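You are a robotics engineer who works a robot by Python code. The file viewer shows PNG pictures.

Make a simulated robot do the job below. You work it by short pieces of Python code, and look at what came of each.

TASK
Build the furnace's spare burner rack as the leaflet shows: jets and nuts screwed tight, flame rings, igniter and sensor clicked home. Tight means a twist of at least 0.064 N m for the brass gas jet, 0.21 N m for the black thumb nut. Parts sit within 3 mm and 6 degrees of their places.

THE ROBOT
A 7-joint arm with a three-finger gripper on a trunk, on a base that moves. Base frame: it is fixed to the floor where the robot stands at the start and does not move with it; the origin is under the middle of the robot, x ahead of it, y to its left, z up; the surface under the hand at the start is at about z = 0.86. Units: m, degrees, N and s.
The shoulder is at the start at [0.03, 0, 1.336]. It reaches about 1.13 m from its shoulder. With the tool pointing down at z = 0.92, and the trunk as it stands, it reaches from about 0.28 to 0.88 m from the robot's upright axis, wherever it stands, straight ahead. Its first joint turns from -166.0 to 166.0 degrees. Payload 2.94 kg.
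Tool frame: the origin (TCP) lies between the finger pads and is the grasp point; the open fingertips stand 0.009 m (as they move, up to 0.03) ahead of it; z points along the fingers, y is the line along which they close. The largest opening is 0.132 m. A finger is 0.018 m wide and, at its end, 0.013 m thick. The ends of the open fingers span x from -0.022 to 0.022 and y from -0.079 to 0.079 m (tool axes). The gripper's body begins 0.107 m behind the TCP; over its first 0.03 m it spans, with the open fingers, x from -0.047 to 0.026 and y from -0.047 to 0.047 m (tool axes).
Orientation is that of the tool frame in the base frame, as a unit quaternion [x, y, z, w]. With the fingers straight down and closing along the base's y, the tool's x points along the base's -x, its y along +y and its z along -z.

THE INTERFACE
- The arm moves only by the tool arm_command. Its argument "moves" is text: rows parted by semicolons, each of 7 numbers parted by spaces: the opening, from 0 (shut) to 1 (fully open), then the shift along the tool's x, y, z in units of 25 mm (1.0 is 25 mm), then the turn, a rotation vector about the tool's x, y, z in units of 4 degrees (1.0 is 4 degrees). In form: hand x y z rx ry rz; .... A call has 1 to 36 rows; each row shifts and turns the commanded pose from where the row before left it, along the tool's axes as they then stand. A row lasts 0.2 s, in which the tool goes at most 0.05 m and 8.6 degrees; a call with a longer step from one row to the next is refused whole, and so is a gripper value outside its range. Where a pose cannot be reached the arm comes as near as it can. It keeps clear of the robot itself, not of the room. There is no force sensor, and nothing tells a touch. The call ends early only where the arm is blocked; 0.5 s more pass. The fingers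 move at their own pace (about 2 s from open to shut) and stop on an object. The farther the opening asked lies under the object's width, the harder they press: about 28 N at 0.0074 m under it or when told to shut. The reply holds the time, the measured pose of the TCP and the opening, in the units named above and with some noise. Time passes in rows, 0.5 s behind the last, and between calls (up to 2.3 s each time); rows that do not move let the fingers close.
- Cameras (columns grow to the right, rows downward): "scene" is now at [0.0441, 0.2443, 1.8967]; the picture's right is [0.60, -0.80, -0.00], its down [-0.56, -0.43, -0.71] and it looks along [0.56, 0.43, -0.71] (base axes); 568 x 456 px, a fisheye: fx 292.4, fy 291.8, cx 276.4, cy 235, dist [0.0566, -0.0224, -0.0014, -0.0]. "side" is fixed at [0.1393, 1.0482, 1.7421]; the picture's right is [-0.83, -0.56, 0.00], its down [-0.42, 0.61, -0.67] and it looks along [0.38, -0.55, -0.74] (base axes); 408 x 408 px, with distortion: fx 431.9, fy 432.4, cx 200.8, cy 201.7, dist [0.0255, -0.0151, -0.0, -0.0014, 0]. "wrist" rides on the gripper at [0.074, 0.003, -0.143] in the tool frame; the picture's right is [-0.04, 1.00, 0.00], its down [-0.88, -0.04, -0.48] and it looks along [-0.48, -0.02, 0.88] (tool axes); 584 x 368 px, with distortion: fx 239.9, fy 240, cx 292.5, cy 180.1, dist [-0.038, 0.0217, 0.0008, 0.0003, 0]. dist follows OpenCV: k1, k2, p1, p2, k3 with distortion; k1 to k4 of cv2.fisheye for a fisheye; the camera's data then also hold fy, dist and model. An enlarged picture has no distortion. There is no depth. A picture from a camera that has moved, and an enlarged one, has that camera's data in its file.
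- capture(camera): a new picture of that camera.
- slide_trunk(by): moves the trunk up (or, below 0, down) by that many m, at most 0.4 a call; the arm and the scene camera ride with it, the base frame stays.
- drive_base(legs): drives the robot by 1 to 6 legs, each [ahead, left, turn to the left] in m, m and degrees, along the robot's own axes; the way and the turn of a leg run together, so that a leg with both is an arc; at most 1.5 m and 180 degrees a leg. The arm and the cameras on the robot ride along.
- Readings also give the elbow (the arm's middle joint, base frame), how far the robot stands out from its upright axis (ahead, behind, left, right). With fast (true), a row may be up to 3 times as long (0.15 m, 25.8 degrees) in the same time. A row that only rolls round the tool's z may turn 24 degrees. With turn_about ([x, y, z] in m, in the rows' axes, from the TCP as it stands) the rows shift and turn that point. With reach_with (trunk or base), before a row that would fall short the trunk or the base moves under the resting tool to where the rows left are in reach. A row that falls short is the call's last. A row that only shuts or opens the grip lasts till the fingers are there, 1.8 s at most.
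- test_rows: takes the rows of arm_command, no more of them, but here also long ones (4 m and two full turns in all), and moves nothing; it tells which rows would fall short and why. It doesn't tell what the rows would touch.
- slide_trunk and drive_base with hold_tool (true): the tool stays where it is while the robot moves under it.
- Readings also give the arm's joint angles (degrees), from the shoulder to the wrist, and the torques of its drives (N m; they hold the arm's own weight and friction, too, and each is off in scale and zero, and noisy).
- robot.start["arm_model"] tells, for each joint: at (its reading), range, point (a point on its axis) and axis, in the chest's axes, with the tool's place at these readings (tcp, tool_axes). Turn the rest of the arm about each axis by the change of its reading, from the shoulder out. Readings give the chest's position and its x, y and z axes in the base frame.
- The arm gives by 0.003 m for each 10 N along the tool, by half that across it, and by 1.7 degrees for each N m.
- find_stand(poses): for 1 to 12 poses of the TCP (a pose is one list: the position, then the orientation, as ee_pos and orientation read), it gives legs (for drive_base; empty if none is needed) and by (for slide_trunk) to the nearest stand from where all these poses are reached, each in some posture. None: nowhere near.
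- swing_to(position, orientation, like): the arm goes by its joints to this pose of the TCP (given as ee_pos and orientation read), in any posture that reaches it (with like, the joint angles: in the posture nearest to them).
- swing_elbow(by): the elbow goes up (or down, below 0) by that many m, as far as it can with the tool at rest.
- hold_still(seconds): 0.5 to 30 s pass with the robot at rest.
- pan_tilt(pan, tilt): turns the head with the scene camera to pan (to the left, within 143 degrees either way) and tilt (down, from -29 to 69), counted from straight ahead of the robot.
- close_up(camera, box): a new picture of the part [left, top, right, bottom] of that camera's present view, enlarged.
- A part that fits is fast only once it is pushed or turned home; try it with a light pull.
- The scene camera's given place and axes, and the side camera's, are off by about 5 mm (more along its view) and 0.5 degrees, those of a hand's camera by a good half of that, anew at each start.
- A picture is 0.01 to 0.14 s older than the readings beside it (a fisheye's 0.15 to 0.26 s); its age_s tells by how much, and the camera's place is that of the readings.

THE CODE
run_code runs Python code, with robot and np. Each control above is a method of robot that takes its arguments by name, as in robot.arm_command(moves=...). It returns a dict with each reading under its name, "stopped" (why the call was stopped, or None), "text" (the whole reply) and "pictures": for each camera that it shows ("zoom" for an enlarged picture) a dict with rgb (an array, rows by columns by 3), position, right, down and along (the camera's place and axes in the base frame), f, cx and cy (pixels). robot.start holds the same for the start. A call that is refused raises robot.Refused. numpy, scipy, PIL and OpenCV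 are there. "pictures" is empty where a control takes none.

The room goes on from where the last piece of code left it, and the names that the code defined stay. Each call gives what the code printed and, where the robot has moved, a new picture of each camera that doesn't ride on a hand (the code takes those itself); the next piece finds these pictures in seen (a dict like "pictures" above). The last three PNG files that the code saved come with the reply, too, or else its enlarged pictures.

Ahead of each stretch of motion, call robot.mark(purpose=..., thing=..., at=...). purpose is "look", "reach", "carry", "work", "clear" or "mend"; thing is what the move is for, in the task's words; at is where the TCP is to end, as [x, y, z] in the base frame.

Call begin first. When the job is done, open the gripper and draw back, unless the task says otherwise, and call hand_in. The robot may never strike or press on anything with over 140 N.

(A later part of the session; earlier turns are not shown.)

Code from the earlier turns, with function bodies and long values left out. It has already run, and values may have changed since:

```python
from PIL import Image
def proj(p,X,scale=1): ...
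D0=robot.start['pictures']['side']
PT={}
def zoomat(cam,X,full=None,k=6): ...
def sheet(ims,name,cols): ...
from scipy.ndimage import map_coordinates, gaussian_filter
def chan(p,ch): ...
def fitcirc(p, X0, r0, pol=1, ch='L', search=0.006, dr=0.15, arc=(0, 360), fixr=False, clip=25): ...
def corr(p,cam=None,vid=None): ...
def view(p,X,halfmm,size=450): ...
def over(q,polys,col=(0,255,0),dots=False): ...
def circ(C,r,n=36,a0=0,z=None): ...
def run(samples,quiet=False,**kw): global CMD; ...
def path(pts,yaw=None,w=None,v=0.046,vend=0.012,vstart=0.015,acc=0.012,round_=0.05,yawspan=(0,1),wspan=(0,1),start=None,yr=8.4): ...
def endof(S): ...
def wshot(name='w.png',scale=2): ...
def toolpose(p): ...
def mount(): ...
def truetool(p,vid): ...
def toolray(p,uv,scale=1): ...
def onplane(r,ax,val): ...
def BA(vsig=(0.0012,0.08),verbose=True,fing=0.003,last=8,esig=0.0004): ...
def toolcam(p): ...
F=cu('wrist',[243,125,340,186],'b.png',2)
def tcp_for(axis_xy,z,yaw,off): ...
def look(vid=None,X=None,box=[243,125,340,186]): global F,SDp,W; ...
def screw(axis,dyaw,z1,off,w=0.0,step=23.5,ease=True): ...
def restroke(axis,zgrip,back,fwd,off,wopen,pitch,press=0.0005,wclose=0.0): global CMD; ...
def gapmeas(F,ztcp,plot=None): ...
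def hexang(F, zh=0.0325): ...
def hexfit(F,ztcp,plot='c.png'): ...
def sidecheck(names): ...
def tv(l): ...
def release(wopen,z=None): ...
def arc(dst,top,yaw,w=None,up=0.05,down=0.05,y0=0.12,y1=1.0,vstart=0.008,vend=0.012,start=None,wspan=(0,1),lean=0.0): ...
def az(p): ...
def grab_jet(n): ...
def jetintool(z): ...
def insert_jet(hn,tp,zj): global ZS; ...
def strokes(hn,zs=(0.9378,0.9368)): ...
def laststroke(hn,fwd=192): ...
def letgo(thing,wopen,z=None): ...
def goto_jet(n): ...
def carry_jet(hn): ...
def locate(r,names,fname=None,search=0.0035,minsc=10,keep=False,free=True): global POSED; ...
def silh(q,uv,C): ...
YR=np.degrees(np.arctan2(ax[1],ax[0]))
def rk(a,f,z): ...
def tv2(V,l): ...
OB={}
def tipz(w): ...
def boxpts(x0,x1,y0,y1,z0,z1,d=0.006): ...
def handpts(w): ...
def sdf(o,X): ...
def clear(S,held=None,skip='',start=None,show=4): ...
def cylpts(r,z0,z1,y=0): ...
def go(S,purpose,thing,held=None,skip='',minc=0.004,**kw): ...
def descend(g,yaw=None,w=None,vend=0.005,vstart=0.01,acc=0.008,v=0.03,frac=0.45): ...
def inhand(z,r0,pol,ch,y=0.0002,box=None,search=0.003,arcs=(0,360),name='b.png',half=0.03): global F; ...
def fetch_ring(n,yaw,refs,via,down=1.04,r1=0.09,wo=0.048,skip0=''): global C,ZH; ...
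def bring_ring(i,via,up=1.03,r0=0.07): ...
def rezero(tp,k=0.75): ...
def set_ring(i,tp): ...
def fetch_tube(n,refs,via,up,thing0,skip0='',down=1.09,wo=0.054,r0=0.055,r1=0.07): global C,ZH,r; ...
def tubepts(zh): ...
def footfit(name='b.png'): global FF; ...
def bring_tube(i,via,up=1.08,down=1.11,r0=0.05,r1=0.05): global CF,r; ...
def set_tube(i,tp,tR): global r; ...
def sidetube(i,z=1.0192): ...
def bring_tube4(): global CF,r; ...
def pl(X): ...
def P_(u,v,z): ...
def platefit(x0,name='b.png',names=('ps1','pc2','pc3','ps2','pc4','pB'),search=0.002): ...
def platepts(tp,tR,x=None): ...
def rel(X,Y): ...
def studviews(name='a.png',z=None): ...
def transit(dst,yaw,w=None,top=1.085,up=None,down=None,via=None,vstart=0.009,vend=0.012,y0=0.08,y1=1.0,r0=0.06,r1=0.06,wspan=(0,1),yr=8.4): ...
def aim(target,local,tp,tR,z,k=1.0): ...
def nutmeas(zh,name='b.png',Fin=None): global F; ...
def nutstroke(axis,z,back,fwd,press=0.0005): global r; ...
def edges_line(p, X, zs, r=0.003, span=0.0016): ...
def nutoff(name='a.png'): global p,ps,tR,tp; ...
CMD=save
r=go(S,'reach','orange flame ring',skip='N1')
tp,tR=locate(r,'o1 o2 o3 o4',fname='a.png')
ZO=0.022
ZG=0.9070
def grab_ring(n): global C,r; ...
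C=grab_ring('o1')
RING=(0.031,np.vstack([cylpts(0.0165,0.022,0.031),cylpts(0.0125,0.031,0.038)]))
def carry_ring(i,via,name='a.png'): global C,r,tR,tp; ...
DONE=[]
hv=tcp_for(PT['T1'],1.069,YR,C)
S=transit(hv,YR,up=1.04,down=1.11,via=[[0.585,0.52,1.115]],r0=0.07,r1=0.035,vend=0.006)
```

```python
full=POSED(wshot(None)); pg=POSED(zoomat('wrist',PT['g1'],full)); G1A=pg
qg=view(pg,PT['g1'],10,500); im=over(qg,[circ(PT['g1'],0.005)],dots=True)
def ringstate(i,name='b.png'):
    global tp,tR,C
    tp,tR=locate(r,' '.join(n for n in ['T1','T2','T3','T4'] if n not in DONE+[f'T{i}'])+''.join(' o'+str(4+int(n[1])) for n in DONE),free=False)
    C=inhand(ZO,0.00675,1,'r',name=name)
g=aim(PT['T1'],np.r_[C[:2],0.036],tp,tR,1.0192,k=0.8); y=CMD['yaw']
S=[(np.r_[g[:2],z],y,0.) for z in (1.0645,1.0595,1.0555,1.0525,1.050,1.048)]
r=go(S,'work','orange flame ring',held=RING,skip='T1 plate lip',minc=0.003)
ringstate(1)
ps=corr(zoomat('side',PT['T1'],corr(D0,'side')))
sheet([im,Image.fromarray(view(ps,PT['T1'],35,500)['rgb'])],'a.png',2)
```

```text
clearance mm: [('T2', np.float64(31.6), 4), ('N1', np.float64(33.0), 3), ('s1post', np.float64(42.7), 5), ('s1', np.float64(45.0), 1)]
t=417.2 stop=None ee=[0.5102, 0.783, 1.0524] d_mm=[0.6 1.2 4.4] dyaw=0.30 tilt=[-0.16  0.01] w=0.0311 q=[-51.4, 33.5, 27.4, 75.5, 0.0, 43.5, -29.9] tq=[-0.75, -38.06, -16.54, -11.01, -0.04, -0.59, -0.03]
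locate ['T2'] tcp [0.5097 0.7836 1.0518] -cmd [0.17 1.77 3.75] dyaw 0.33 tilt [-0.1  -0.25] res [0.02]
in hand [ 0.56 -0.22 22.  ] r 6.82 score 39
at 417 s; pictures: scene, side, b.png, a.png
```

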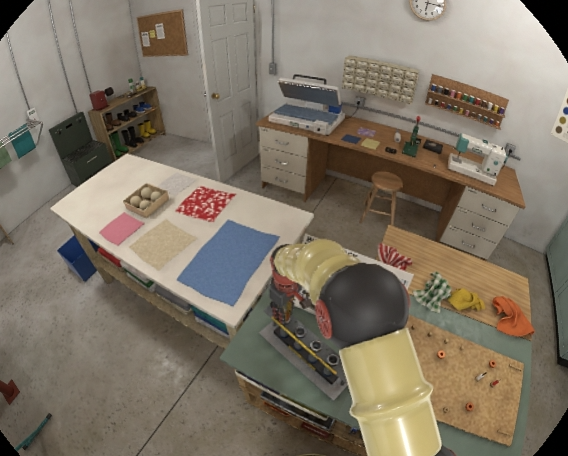

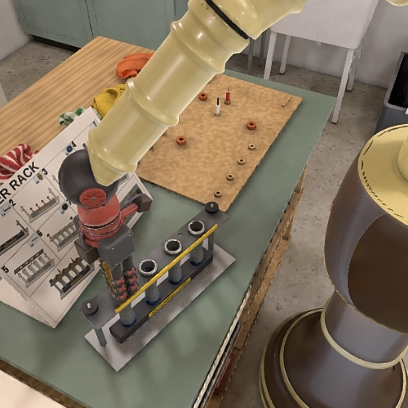

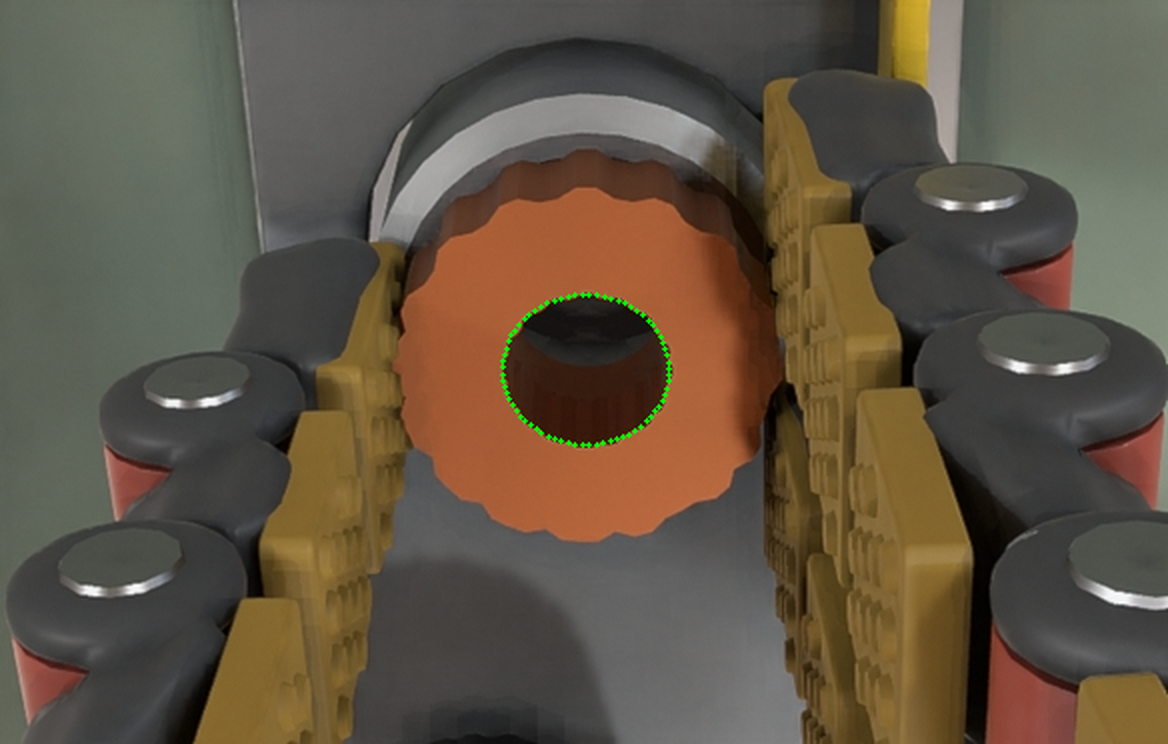

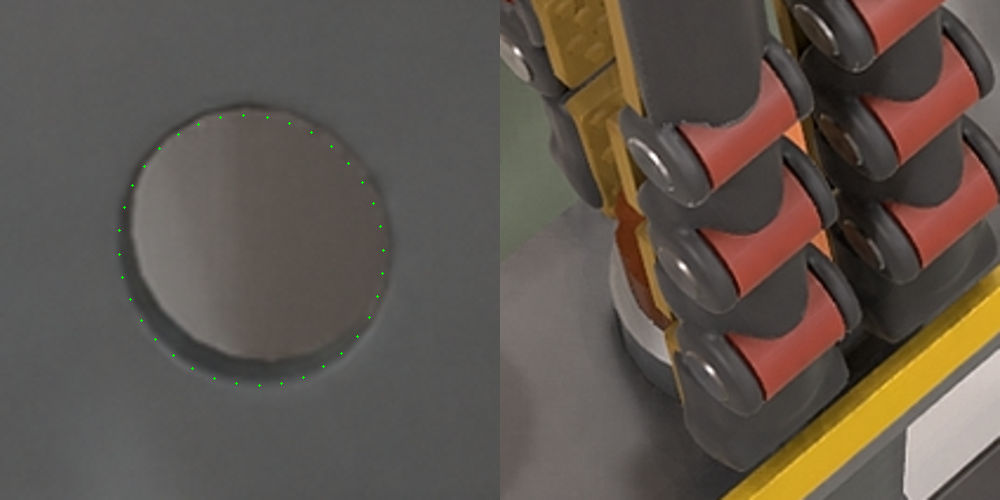

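```python
def gapfit(name='a.png',Fin=None):
    q=toolcam(Fin or F)
    # tube's outer top edge on the camera's side, taken as coaxial with the ring: its depth in the tool frame
    g=gaussian_filter(chan(q,'L'),0.8); th=np.radians(np.arange(-35,36,2.5)); out={}
    for nm,rr,zr,pol in (('tube top edge',0.019,(0.026,0.046),-1),):
        zs=np.arange(*zr,0.00005); sc=[]
        for z in zs:
            a=proj(q,np.c_[C[0]+(rr+.0001)*np.cos(th),C[1]+(rr+.0001)*np.sin(th),0*th+z]); b=proj(q,np.c_[C[0]+(rr-.0001)*np.cos(th),C[1]+(rr-.0001)*np.sin(th),0*th+z])
            sc.append(pol*(map_coordinates(g,a[:,::-1].T,order=1)-map_coordinates(g,b[:,::-1].T,order=1)).mean())
        out[nm]=zs[int(np.argmax(sc))]; print(nm,'at tool z %.2f'%(out[nm]*1e3),'score %.0f'%max(sc))
    z=out['tube top edge']
    over(q,[circ([C[0],C[1],z],0.019,72),circ([C[0],C[1],0.031],0.016,72),circ([C[0],C[1],0.022],0.016,72),circ([C[0],C[1],z],0.0155,36)],dots=True).resize((1168,744),Image.LANCZOS).save(name)
    return z
gapfit()
print(((tp+tR@np.r_[C[:2],0.031]-PT['T1'])*1e3).round(2))
```

```text
tube top edge at tool z 36.30 score 27
[0.33 0.84 1.56]
at 417 s; pictures: a.png
```

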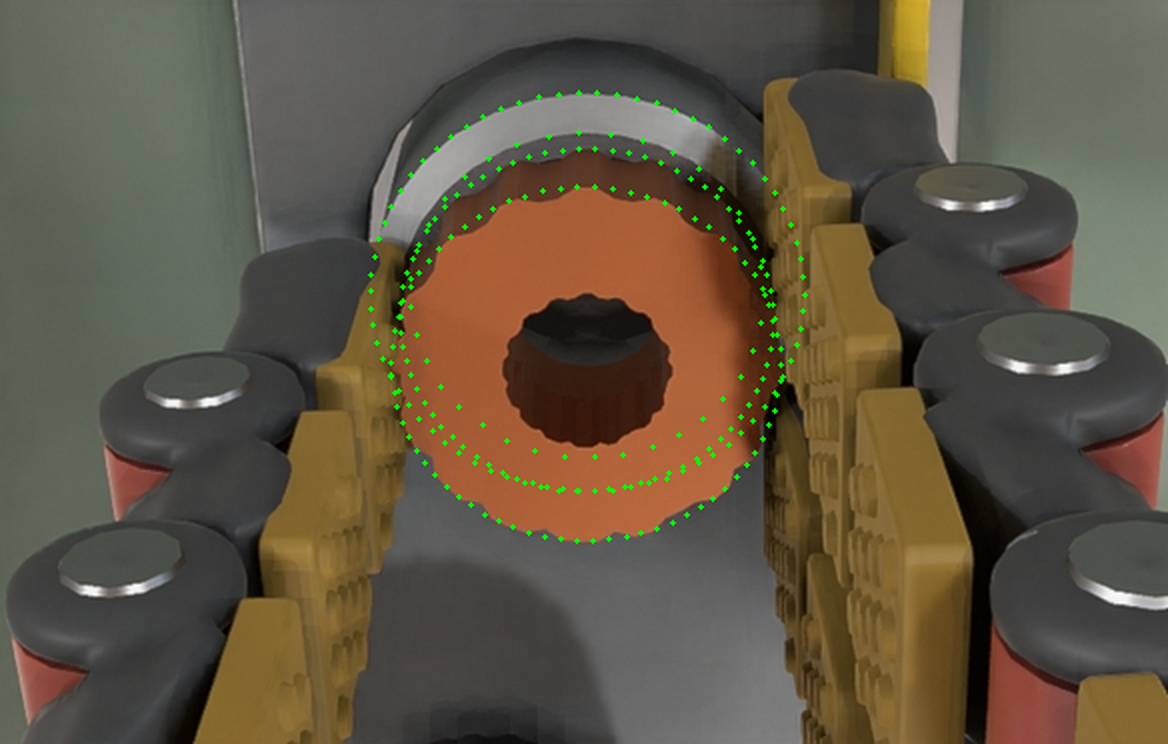

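```python
F0=F
a=CMD['p']+[0,-0.0004,0]
S=[(np.r_[a[:2],z],y,0.) for z in (1.046,1.044)]
robot.mark(purpose='work',thing='orange flame ring',at=S[-1][0].tolist()); r=run(S)
ringstate(1); gapfit()
print(((tp+tR@np.r_[C[:2],0.031]-PT['T1'])*1e3).round(2))
```

```text
t=418.2 stop=None ee=[0.5108, 0.7844, 1.0512] d_mm=[1.2 3.  7.2] dyaw=0.30 tilt=[ 0.15 -0.17] w=0.0311 q=[-51.4, 35.0, 25.2, 76.5, -0.3, 43.2, -29.7] tq=[-1.57, -32.62, -12.25, -10.96, 0.05, -1.41, 0.11]
locate ['T2'] tcp [0.5103 0.7835 1.0512] -cmd [0.78 2.1  7.22] dyaw 0.32 tilt [ 0.16 -0.25] res [0.01]
in hand [ 0.66 -0.23 22.  ] r 6.81 score 39
tube top edge at tool z 35.60 score 27
[1.07 0.67 1.03]
at 418 s; pictures: scene, side, b.png, a.png
```

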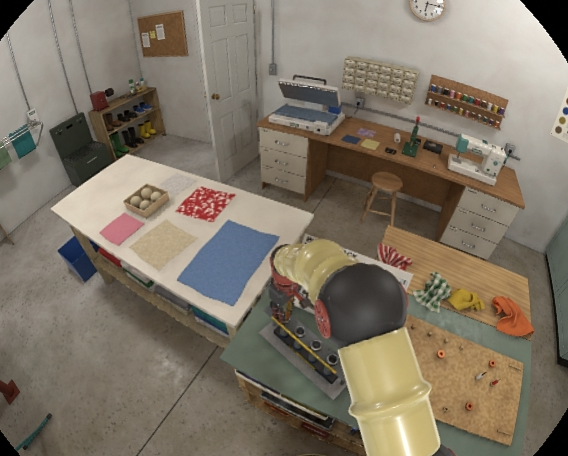

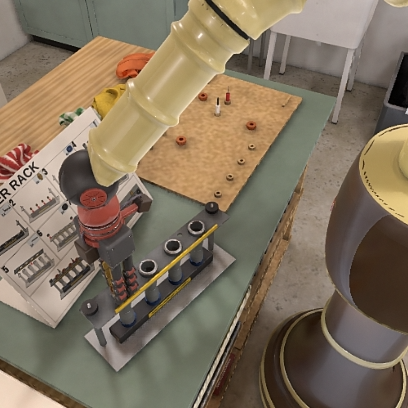

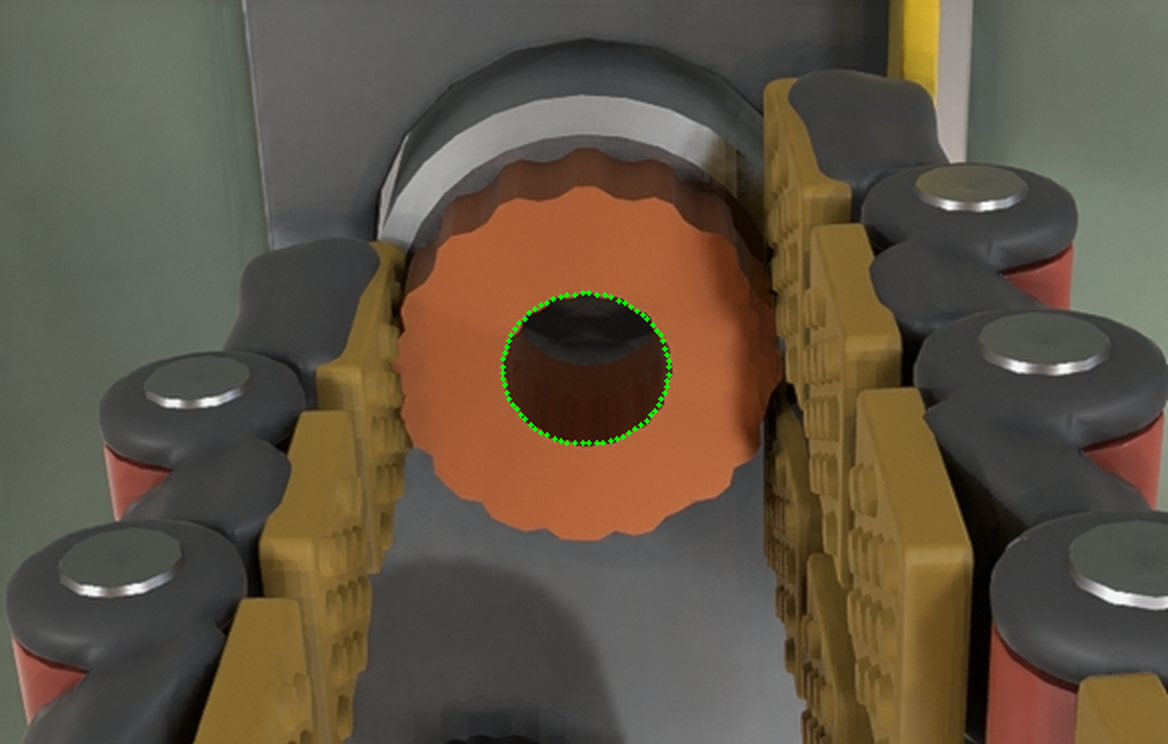

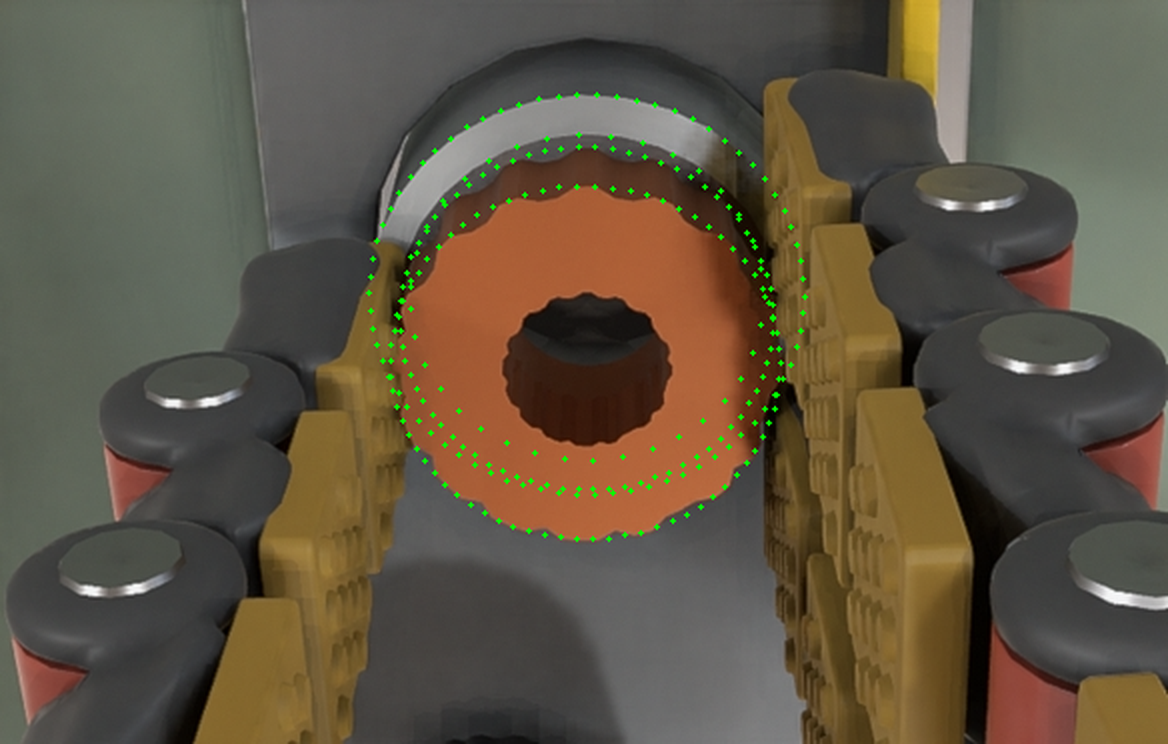

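```python
full=POSED(wshot(None)); p2=POSED(zoomat('wrist',PT['T2'],full))
X=np.r_[PT['T2'][:2],1.0205]
res=[]
for r0,pol in ((0.019,-1),(0.0155,1),(0.0155,-1),(0.0135,1)):
    Cc,rr,sc=fitcirc(p2,X,r0,pol,'L',search=0.001,dr=0.04); print(r0,pol,((Cc-X)*1e3).round(2),round(rr*1e3,2),round(sc)); res.append((Cc,rr))
im1=over(view(p2,X,24,500),[circ(c,r_) for c,r_ in res],dots=True)
ps2=corr(zoomat('side',PT['T2'],corr(D0,'side')))
res2=[]
for r0,pol,a in ((0.019,-1,(0,360)),(0.0135,1,(0,360)),(0.0155,1,(0,360)),(0.0155,-1,(0,360))):
    Cc,rr,sc=fitcirc(ps2,X,r0,pol,'L',search=0.002,dr=0.03,arc=a); print('side',r0,pol,((Cc-X)*1e3).round(2),round(rr*1e3,2),round(sc)); res2.append((Cc,rr))
im2=over(view(ps2,X,24,500),[circ(c,r_) for c,r_ in res2[:2]],dots=True)
ps=corr(zoomat('side',PT['T1'],corr(D0,'side'))); X1=np.r_[PT['T1'][:2],1.0205]
qs=view(ps,X1+[0.008,0.008,0.003],18,500)
im3=Image.fromarray(qs['rgb']); im4=over(qs,[circ(X1,0.019,72),circ(tp+tR@np.r_[C[:2],0.031],0.016,72),circ(tp+tR@np.r_[C[:2],0.022],0.016,72)],dots=True)
sheet([im1,im2,im3,im4],'a.png',2)
```

```text
0.019 -1 [-0.1  -0.09  0.  ] 18.63 30
0.0155 1 [0.08 0.27 0.  ] 14.62 10
0.0155 -1 [0.02 0.28 0.  ] 16.17 8
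0.0135 1 [-0.03 -0.02  0.  ] 13.33 28
side 0.019 -1 [-1.67  1.29  0.  ] 18.63 28
side 0.0135 1 [-0.77  0.34  0.  ] 13.53 40
side 0.0155 1 [-0.06 -0.34  0.  ] 14.39 36
side 0.0155 -1 [-0.18 -0.26  0.  ] 16.47 31
at 418 s; pictures: a.png
```

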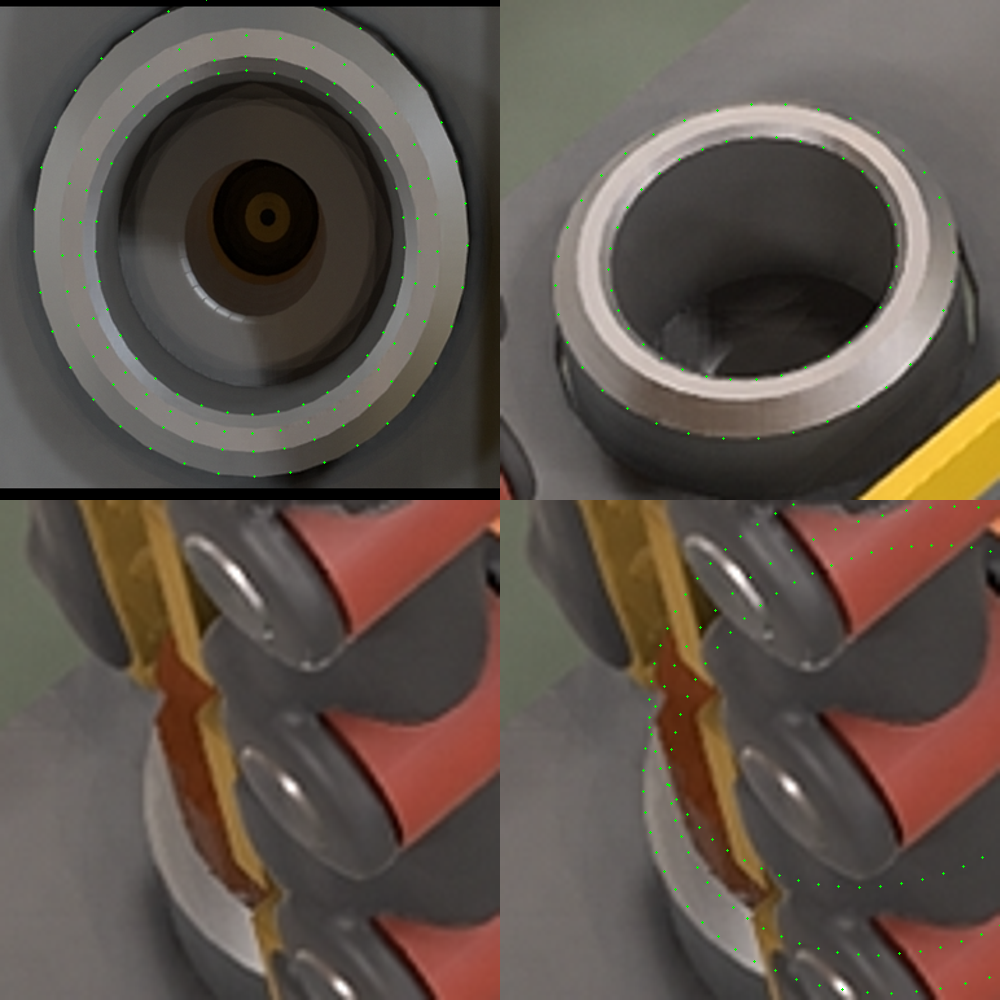

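```python
F1=F
a=CMD['p']+[0,0.0003,0]
S=[(np.r_[a[:2],z],y,0.) for z in (1.049,1.052,1.054)]
robot.mark(purpose='work',thing='orange flame ring',at=S[-1][0].tolist()); r=run(S)
ringstate(1); gapfit()
print(((tp+tR@np.r_[C[:2],0.031]-PT['T1'])*1e3).round(2))
```

```text
t=419.8 stop=None ee=[0.5094, 0.7812, 1.0554] d_mm=[-0.2 -0.5  1.4] dyaw=0.14 tilt=[-0.09 -0.07] w=0.0311 q=[-51.3, 33.9, 25.3, 77.5, 0.1, 43.0, -30.0] tq=[-0.78, -43.91, -18.75, -12.9, 0.04, -0.08, 0.12]
locate ['T2'] tcp [0.5094 0.7822 1.0548] -cmd [-0.13  0.52  0.76] dyaw 0.32 tilt [-0.16 -0.15] res [0.03]
in hand [ 0.66 -0.24 22.  ] r 6.82 score 39
tube top edge at tool z 36.00 score 27
[-0.   -0.57  4.56]
at 420 s; pictures: scene, side, b.png, a.png
```

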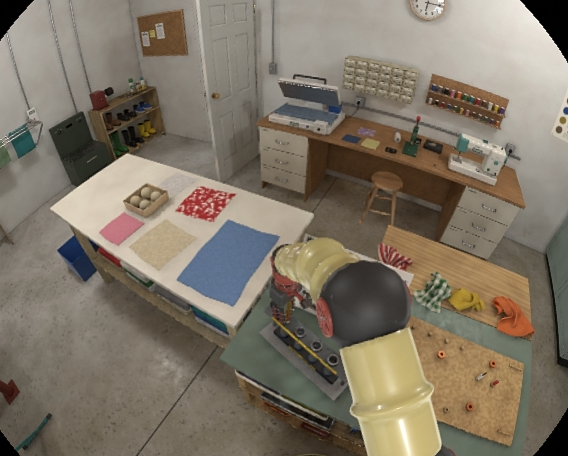

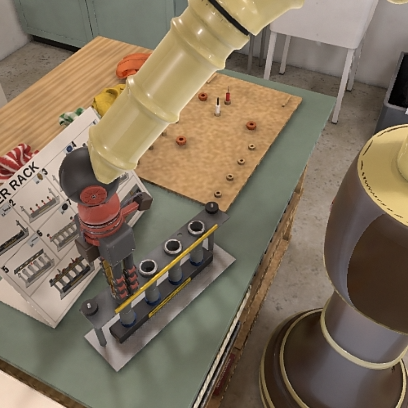

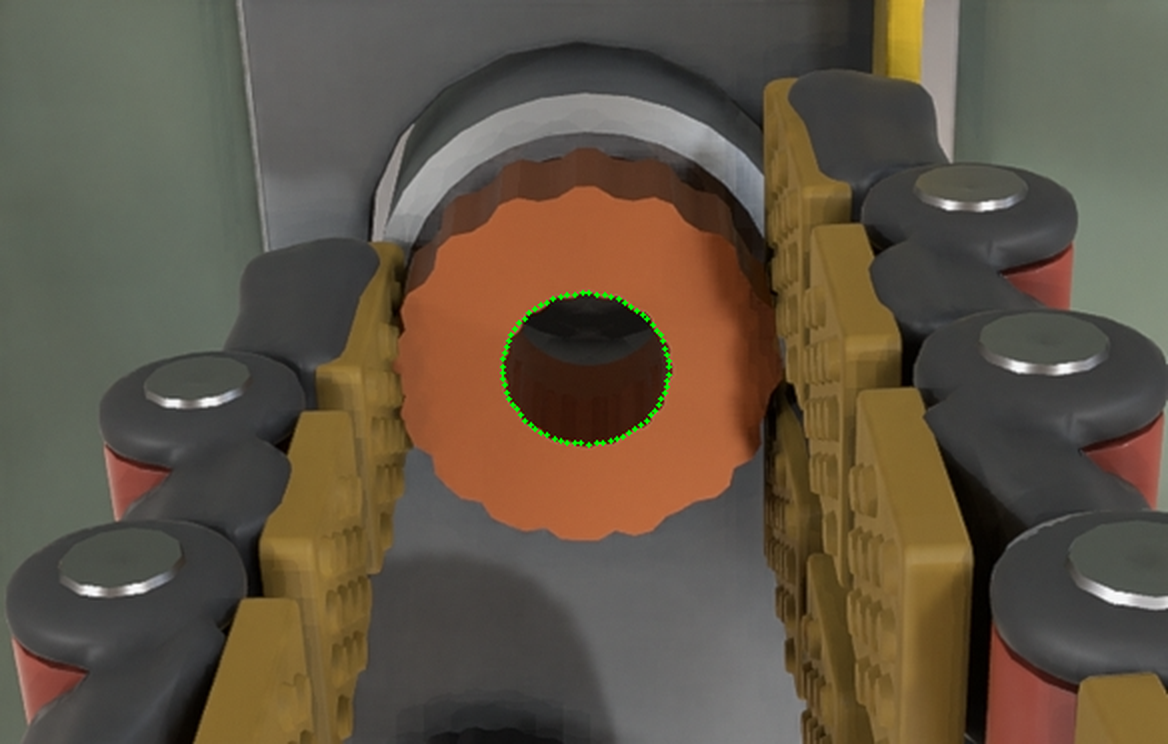

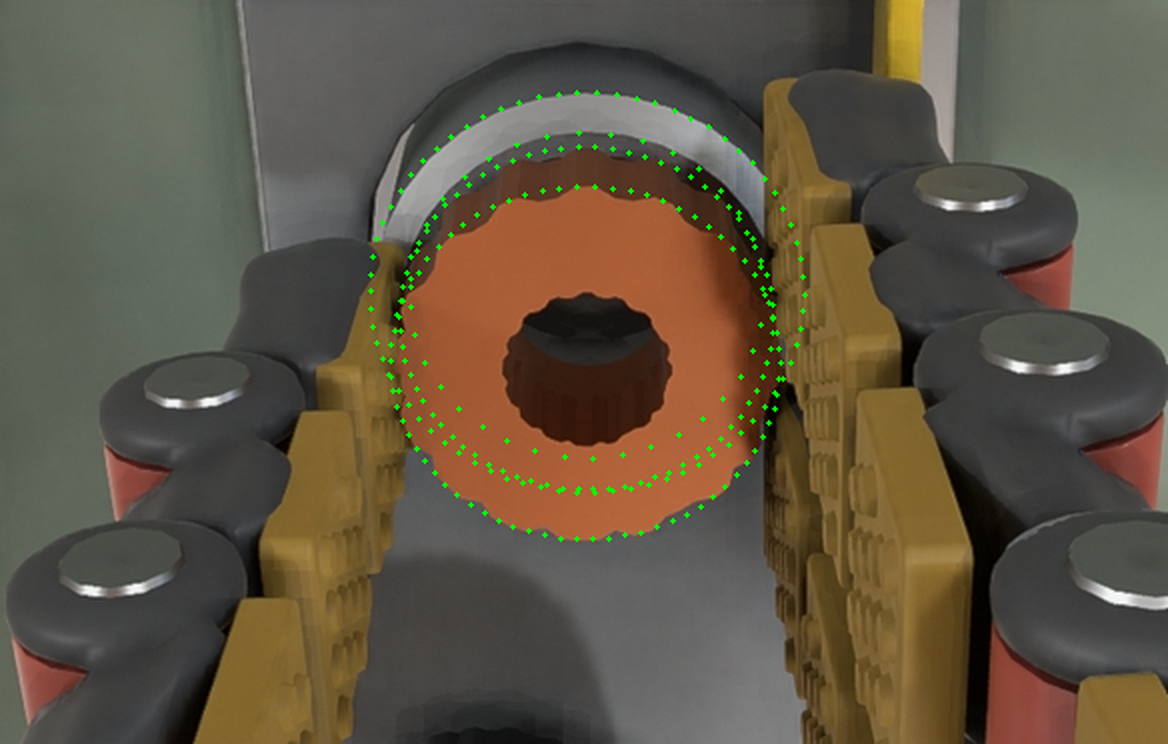

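```python
ps_b=ps; ps=corr(zoomat('side',PT['T1'],corr(D0,'side')))
ims=[]
for P_ in (ps_b,ps):
    qs=view(P_,X1+[0.008,0.008,0.000],20,650); ims.append(over(qs,[circ(X1-[0,0,.003],0.0187,48),circ(X1,0.0163,48)],dots=True))
sheet(ims,'a.png',2)
sheet([Image.fromarray(f_['rgb']).crop((170,0,420,170)).resize((750,510),Image.BICUBIC) for f_ in (F0,F1,F)],'b.png',2)
```

```text
at 420 s; pictures: a.png, b.png
```

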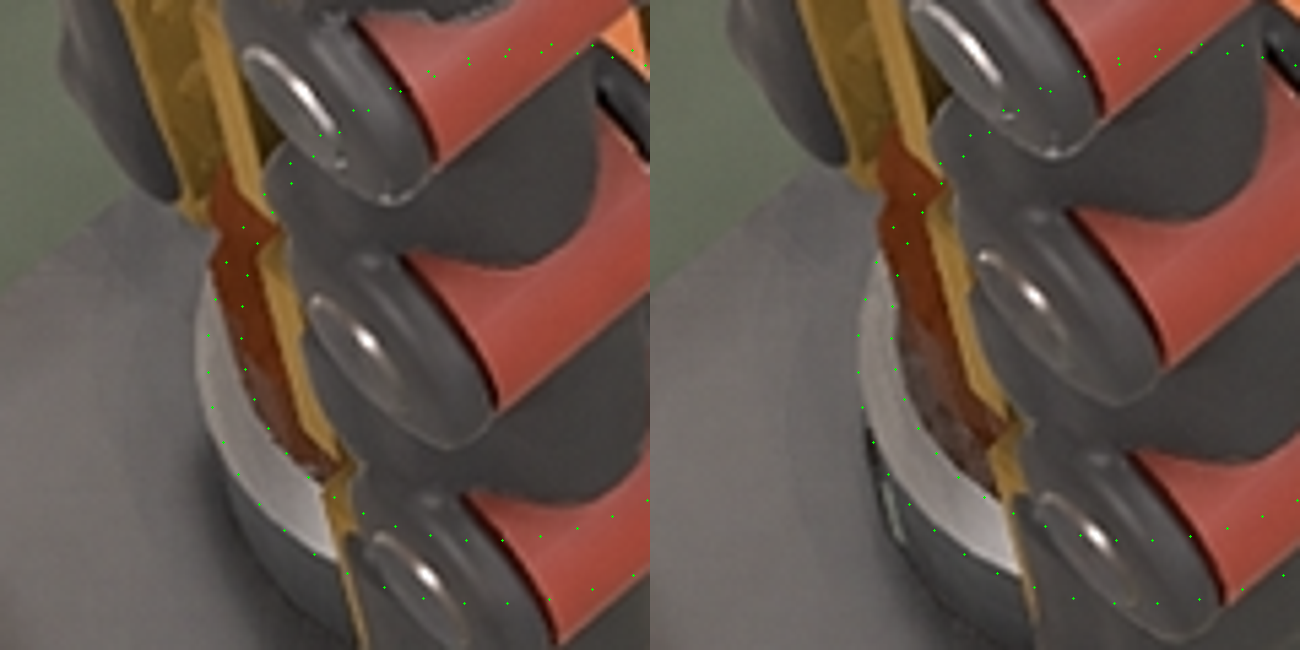

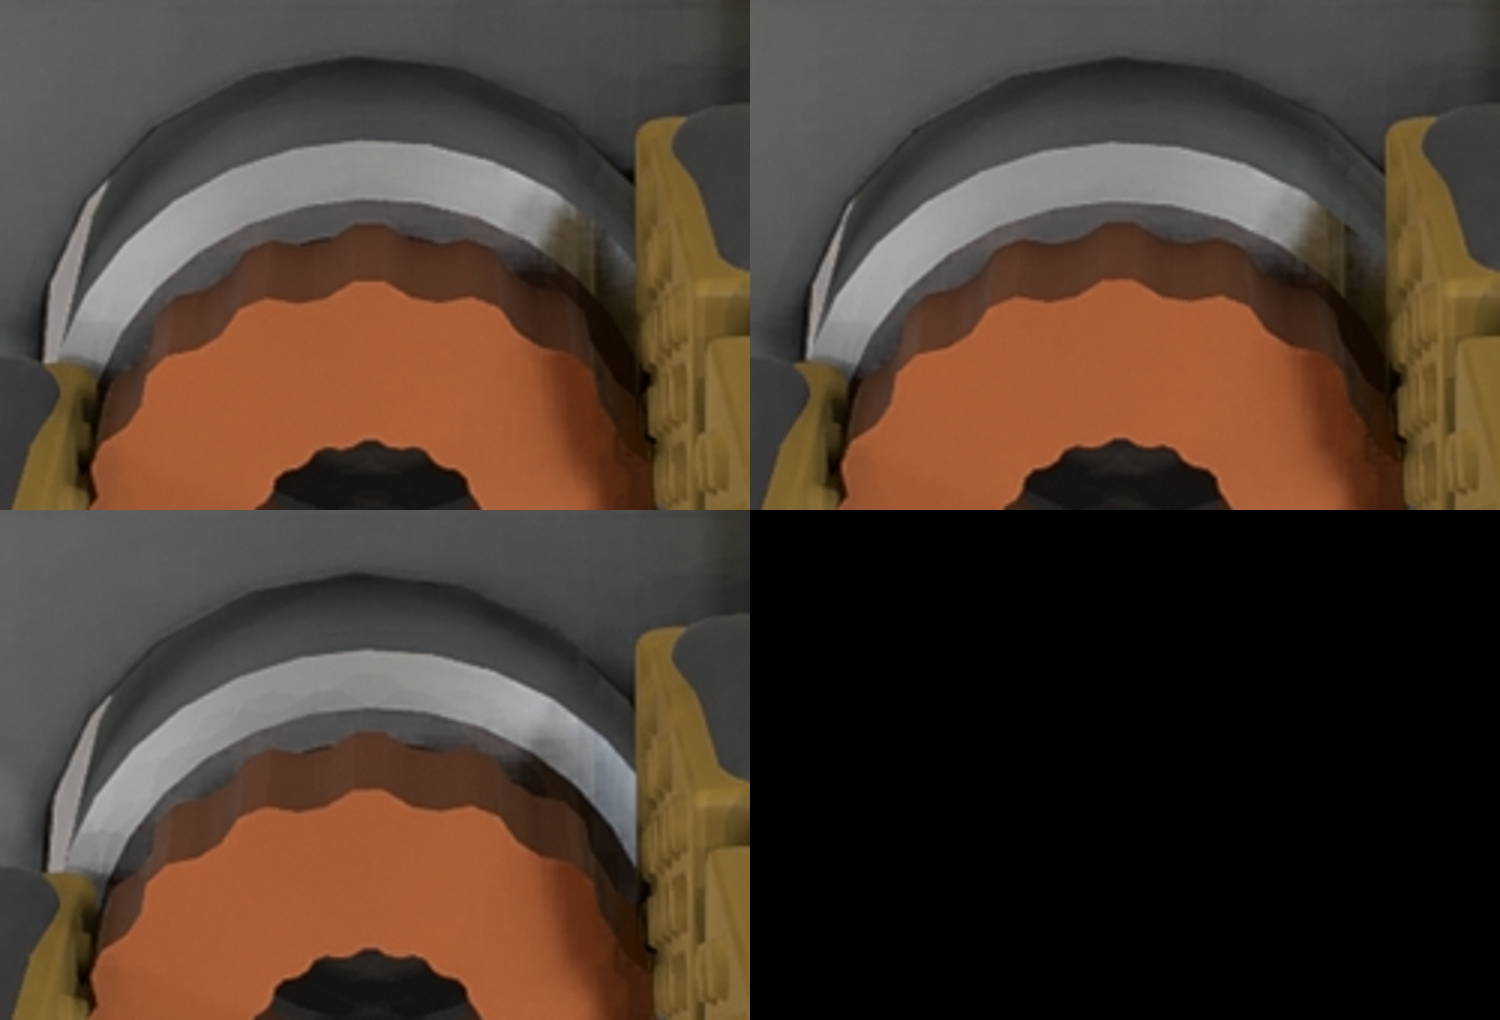

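```python
def radial(p): a=np.radians(az(p)); return np.array([np.cos(a),np.sin(a),0])
def pressrows(base,zs,z0=1.0525,k=0.2):
    return [(np.r_[base[:2],z]-radial(base)*k*max(0,z0-z),CMD['yaw'],CMD['w']) for z in zs]
BASE=CMD['p']+[0.0,0.0002,0]
robot.mark(purpose='mend',thing='orange flame ring',at=[*BASE[:2],1.062]); r=run(pressrows(BASE,(1.059,1.062)))
ringstate(1); print(((tp+tR@np.r_[C[:2],0.036]-PT['T1'])*1e3).round(2))
```

```text
t=420.7 stop=None ee=[0.5082, 0.7825, 1.064] d_mm=[-1.4  0.6  2. ] dyaw=0.14 tilt=[-0.17 -0.15] w=0.0311 q=[-51.4, 33.4, 25.0, 77.6, 0.0, 43.8, -29.9] tq=[-0.42, -43.56, -19.84, -13.6, -0.08, -0.24, -0.02]
locate ['T2'] tcp [0.5087 0.783  1.0632] -cmd [-0.86  1.02  1.17] dyaw 0.28 tilt [-0.13 -0.26] res [0.03]
in hand [ 0.66 -0.24 22.  ] r 6.82 score 40
[-0.73  0.06  7.97]
at 421 s; pictures: scene, side, b.png
```

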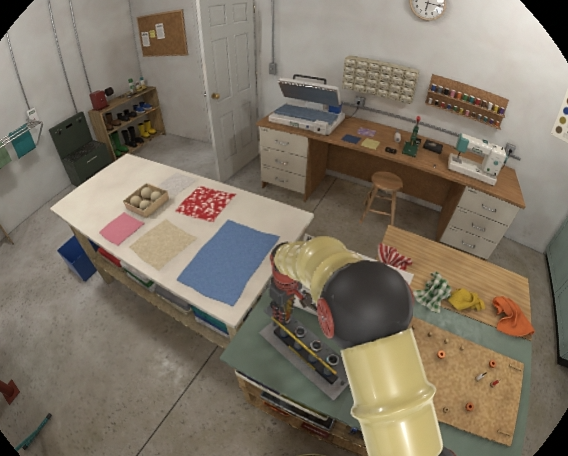

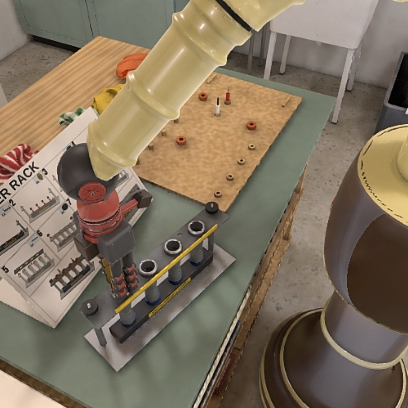

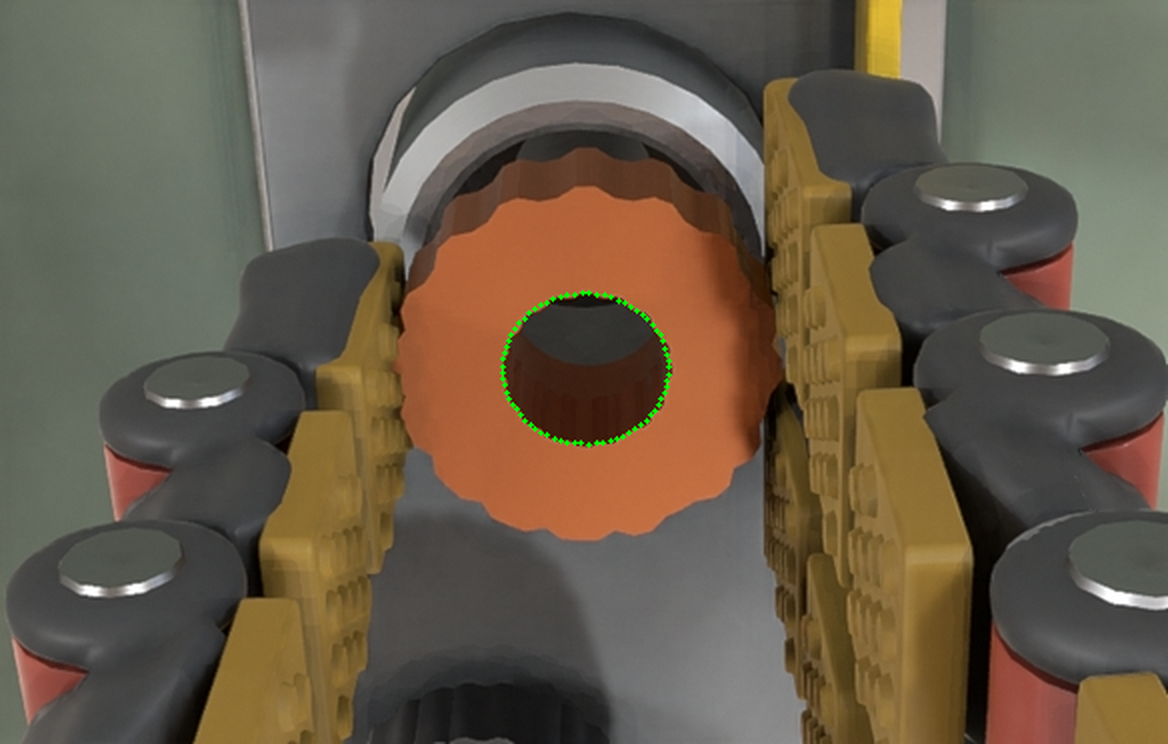

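```python
BASE=np.array([0.5095,0.7813,0])
S=pressrows(BASE,(1.0585,1.055,1.052,1.049,1.046,1.0435,1.0415))
robot.mark(purpose='work',thing='orange flame ring',at=S[-1][0].tolist()); r=run(S)
ringstate(1); gapfit('c.png')
print(((tp+tR@np.r_[C[:2],0.031]-PT['T1'])*1e3).round(2))
ps=corr(zoomat('side',PT['T1'],corr(D0,'side')))
ims=[]
for P_ in (ps_b,ps):
    qs=view(P_,X1+[0.008,0.008,0.000],20,650); ims.append(over(qs,[circ(X1-[0,0,.003],0.0187,48),circ(X1,0.0163,48)],dots=True))
sheet(ims,'a.png',2)
```

```text
t=422.1 stop=None ee=[0.511, 0.782, 1.0516] d_mm=[ 2.9  2.4 10.1] dyaw=0.21 tilt=[0.26 0.22] w=0.0311 q=[-51.3, 34.3, 25.5, 77.3, -0.2, 42.5, -29.8] tq=[-0.76, -30.45, -10.79, -6.53, -0.2, -0.19, -0.06]
locate ['T2'] tcp [0.5099 0.7822 1.0511] -cmd [1.75 2.66 9.63] dyaw 0.20 tilt [ 0.25 -0.08] res [0.02]
in hand [ 0.68 -0.25 22.  ] r 6.81 score 40
tube top edge at tool z 33.45 score 29
[ 0.68 -0.55  0.93]
at 422 s; pictures: scene, side, b.png, c.png, a.png
```

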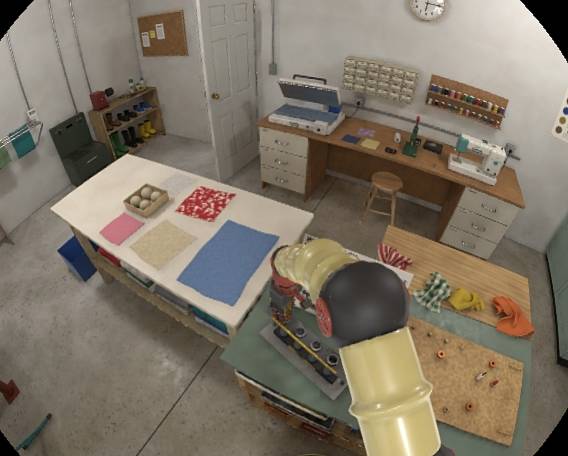

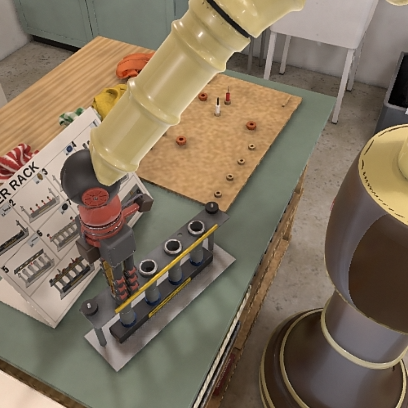

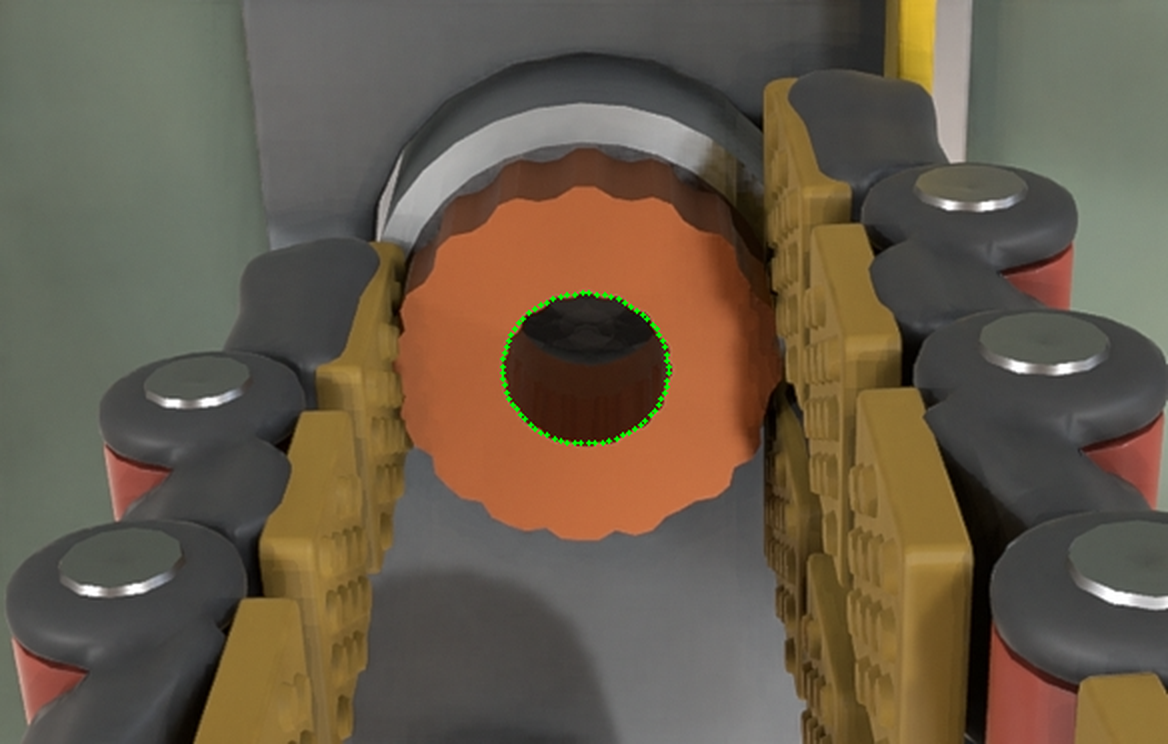

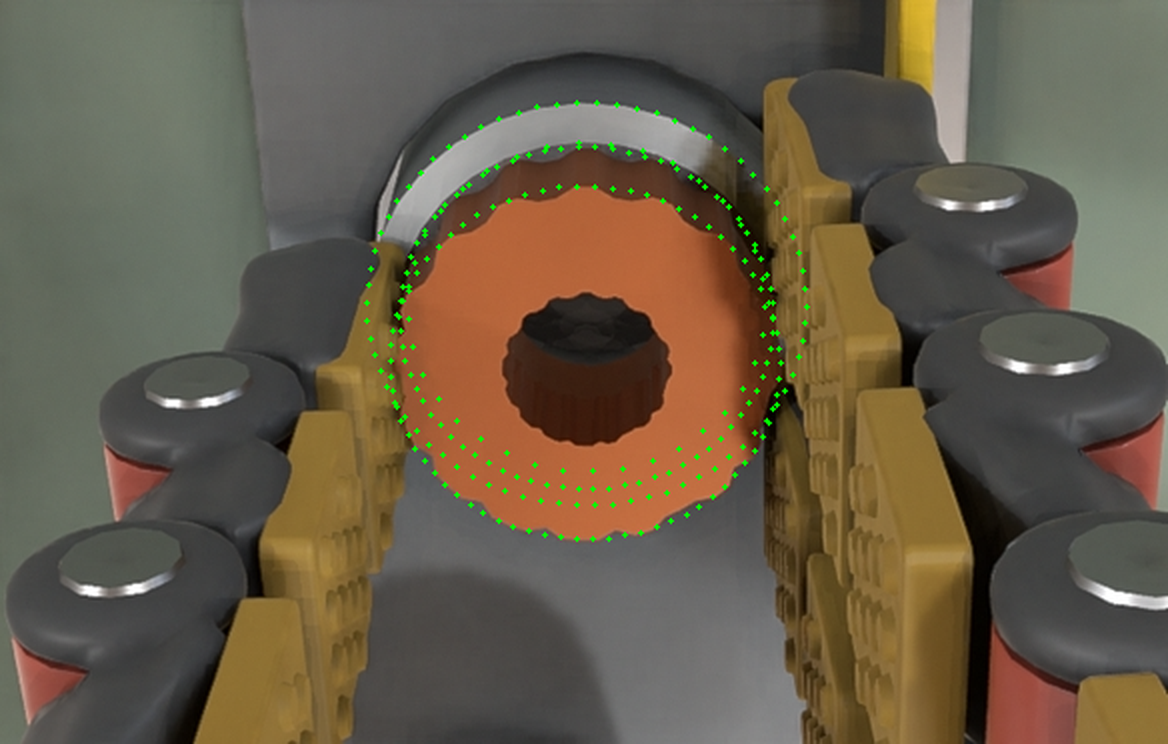

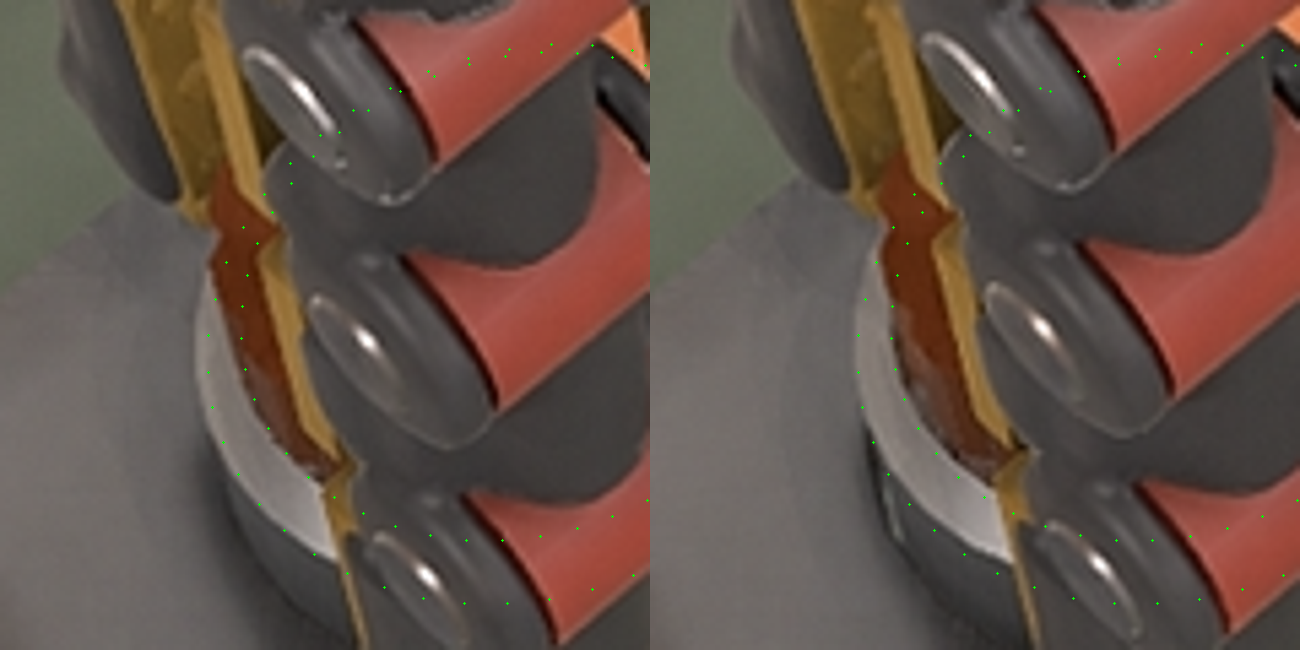

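```python
F2=F; ps_c=ps
S=pressrows(BASE+[0.0002,0.0005,0],(1.046,1.050,1.0528))
robot.mark(purpose='work',thing='orange flame ring',at=S[-1][0].tolist()); r=run(S)
ringstate(1); gapfit('c.png')
print(((tp+tR@np.r_[C[:2],0.031]-PT['T1'])*1e3).round(2))
ps=corr(zoomat('side',PT['T1'],corr(D0,'side')))
ims=[]
for P_ in (ps_c,ps):
    qs=view(P_,X1+[0.008,0.008,0.000],20,650); ims.append(over(qs,[circ(X1-[0,0,.003],0.0187,48),circ(X1,0.0163,48)],dots=True))
sheet(ims,'a.png',2)
```

```text
t=423.2 stop=None ee=[0.5091, 0.7832, 1.0529] d_mm=[-0.6  1.4  0.1] dyaw=0.21 tilt=[-0.09 -0.07] w=0.0311 q=[-51.3, 34.0, 25.4, 77.5, 0.0, 43.0, -30.0] tq=[-0.45, -45.35, -18.86, -12.33, 0.0, -0.2, -0.06]
locate ['T2'] tcp [0.5096 0.7825 1.0522] -cmd [-0.14  0.66 -0.58] dyaw 0.36 tilt [-0.06 -0.25] res [0.02]
in hand [ 0.68 -0.26 22.  ] r 6.81 score 39
tube top edge at tool z 34.40 score 23
[ 0.21 -0.43  2.03]
at 423 s; pictures: scene, side, b.png, c.png, a.png
```

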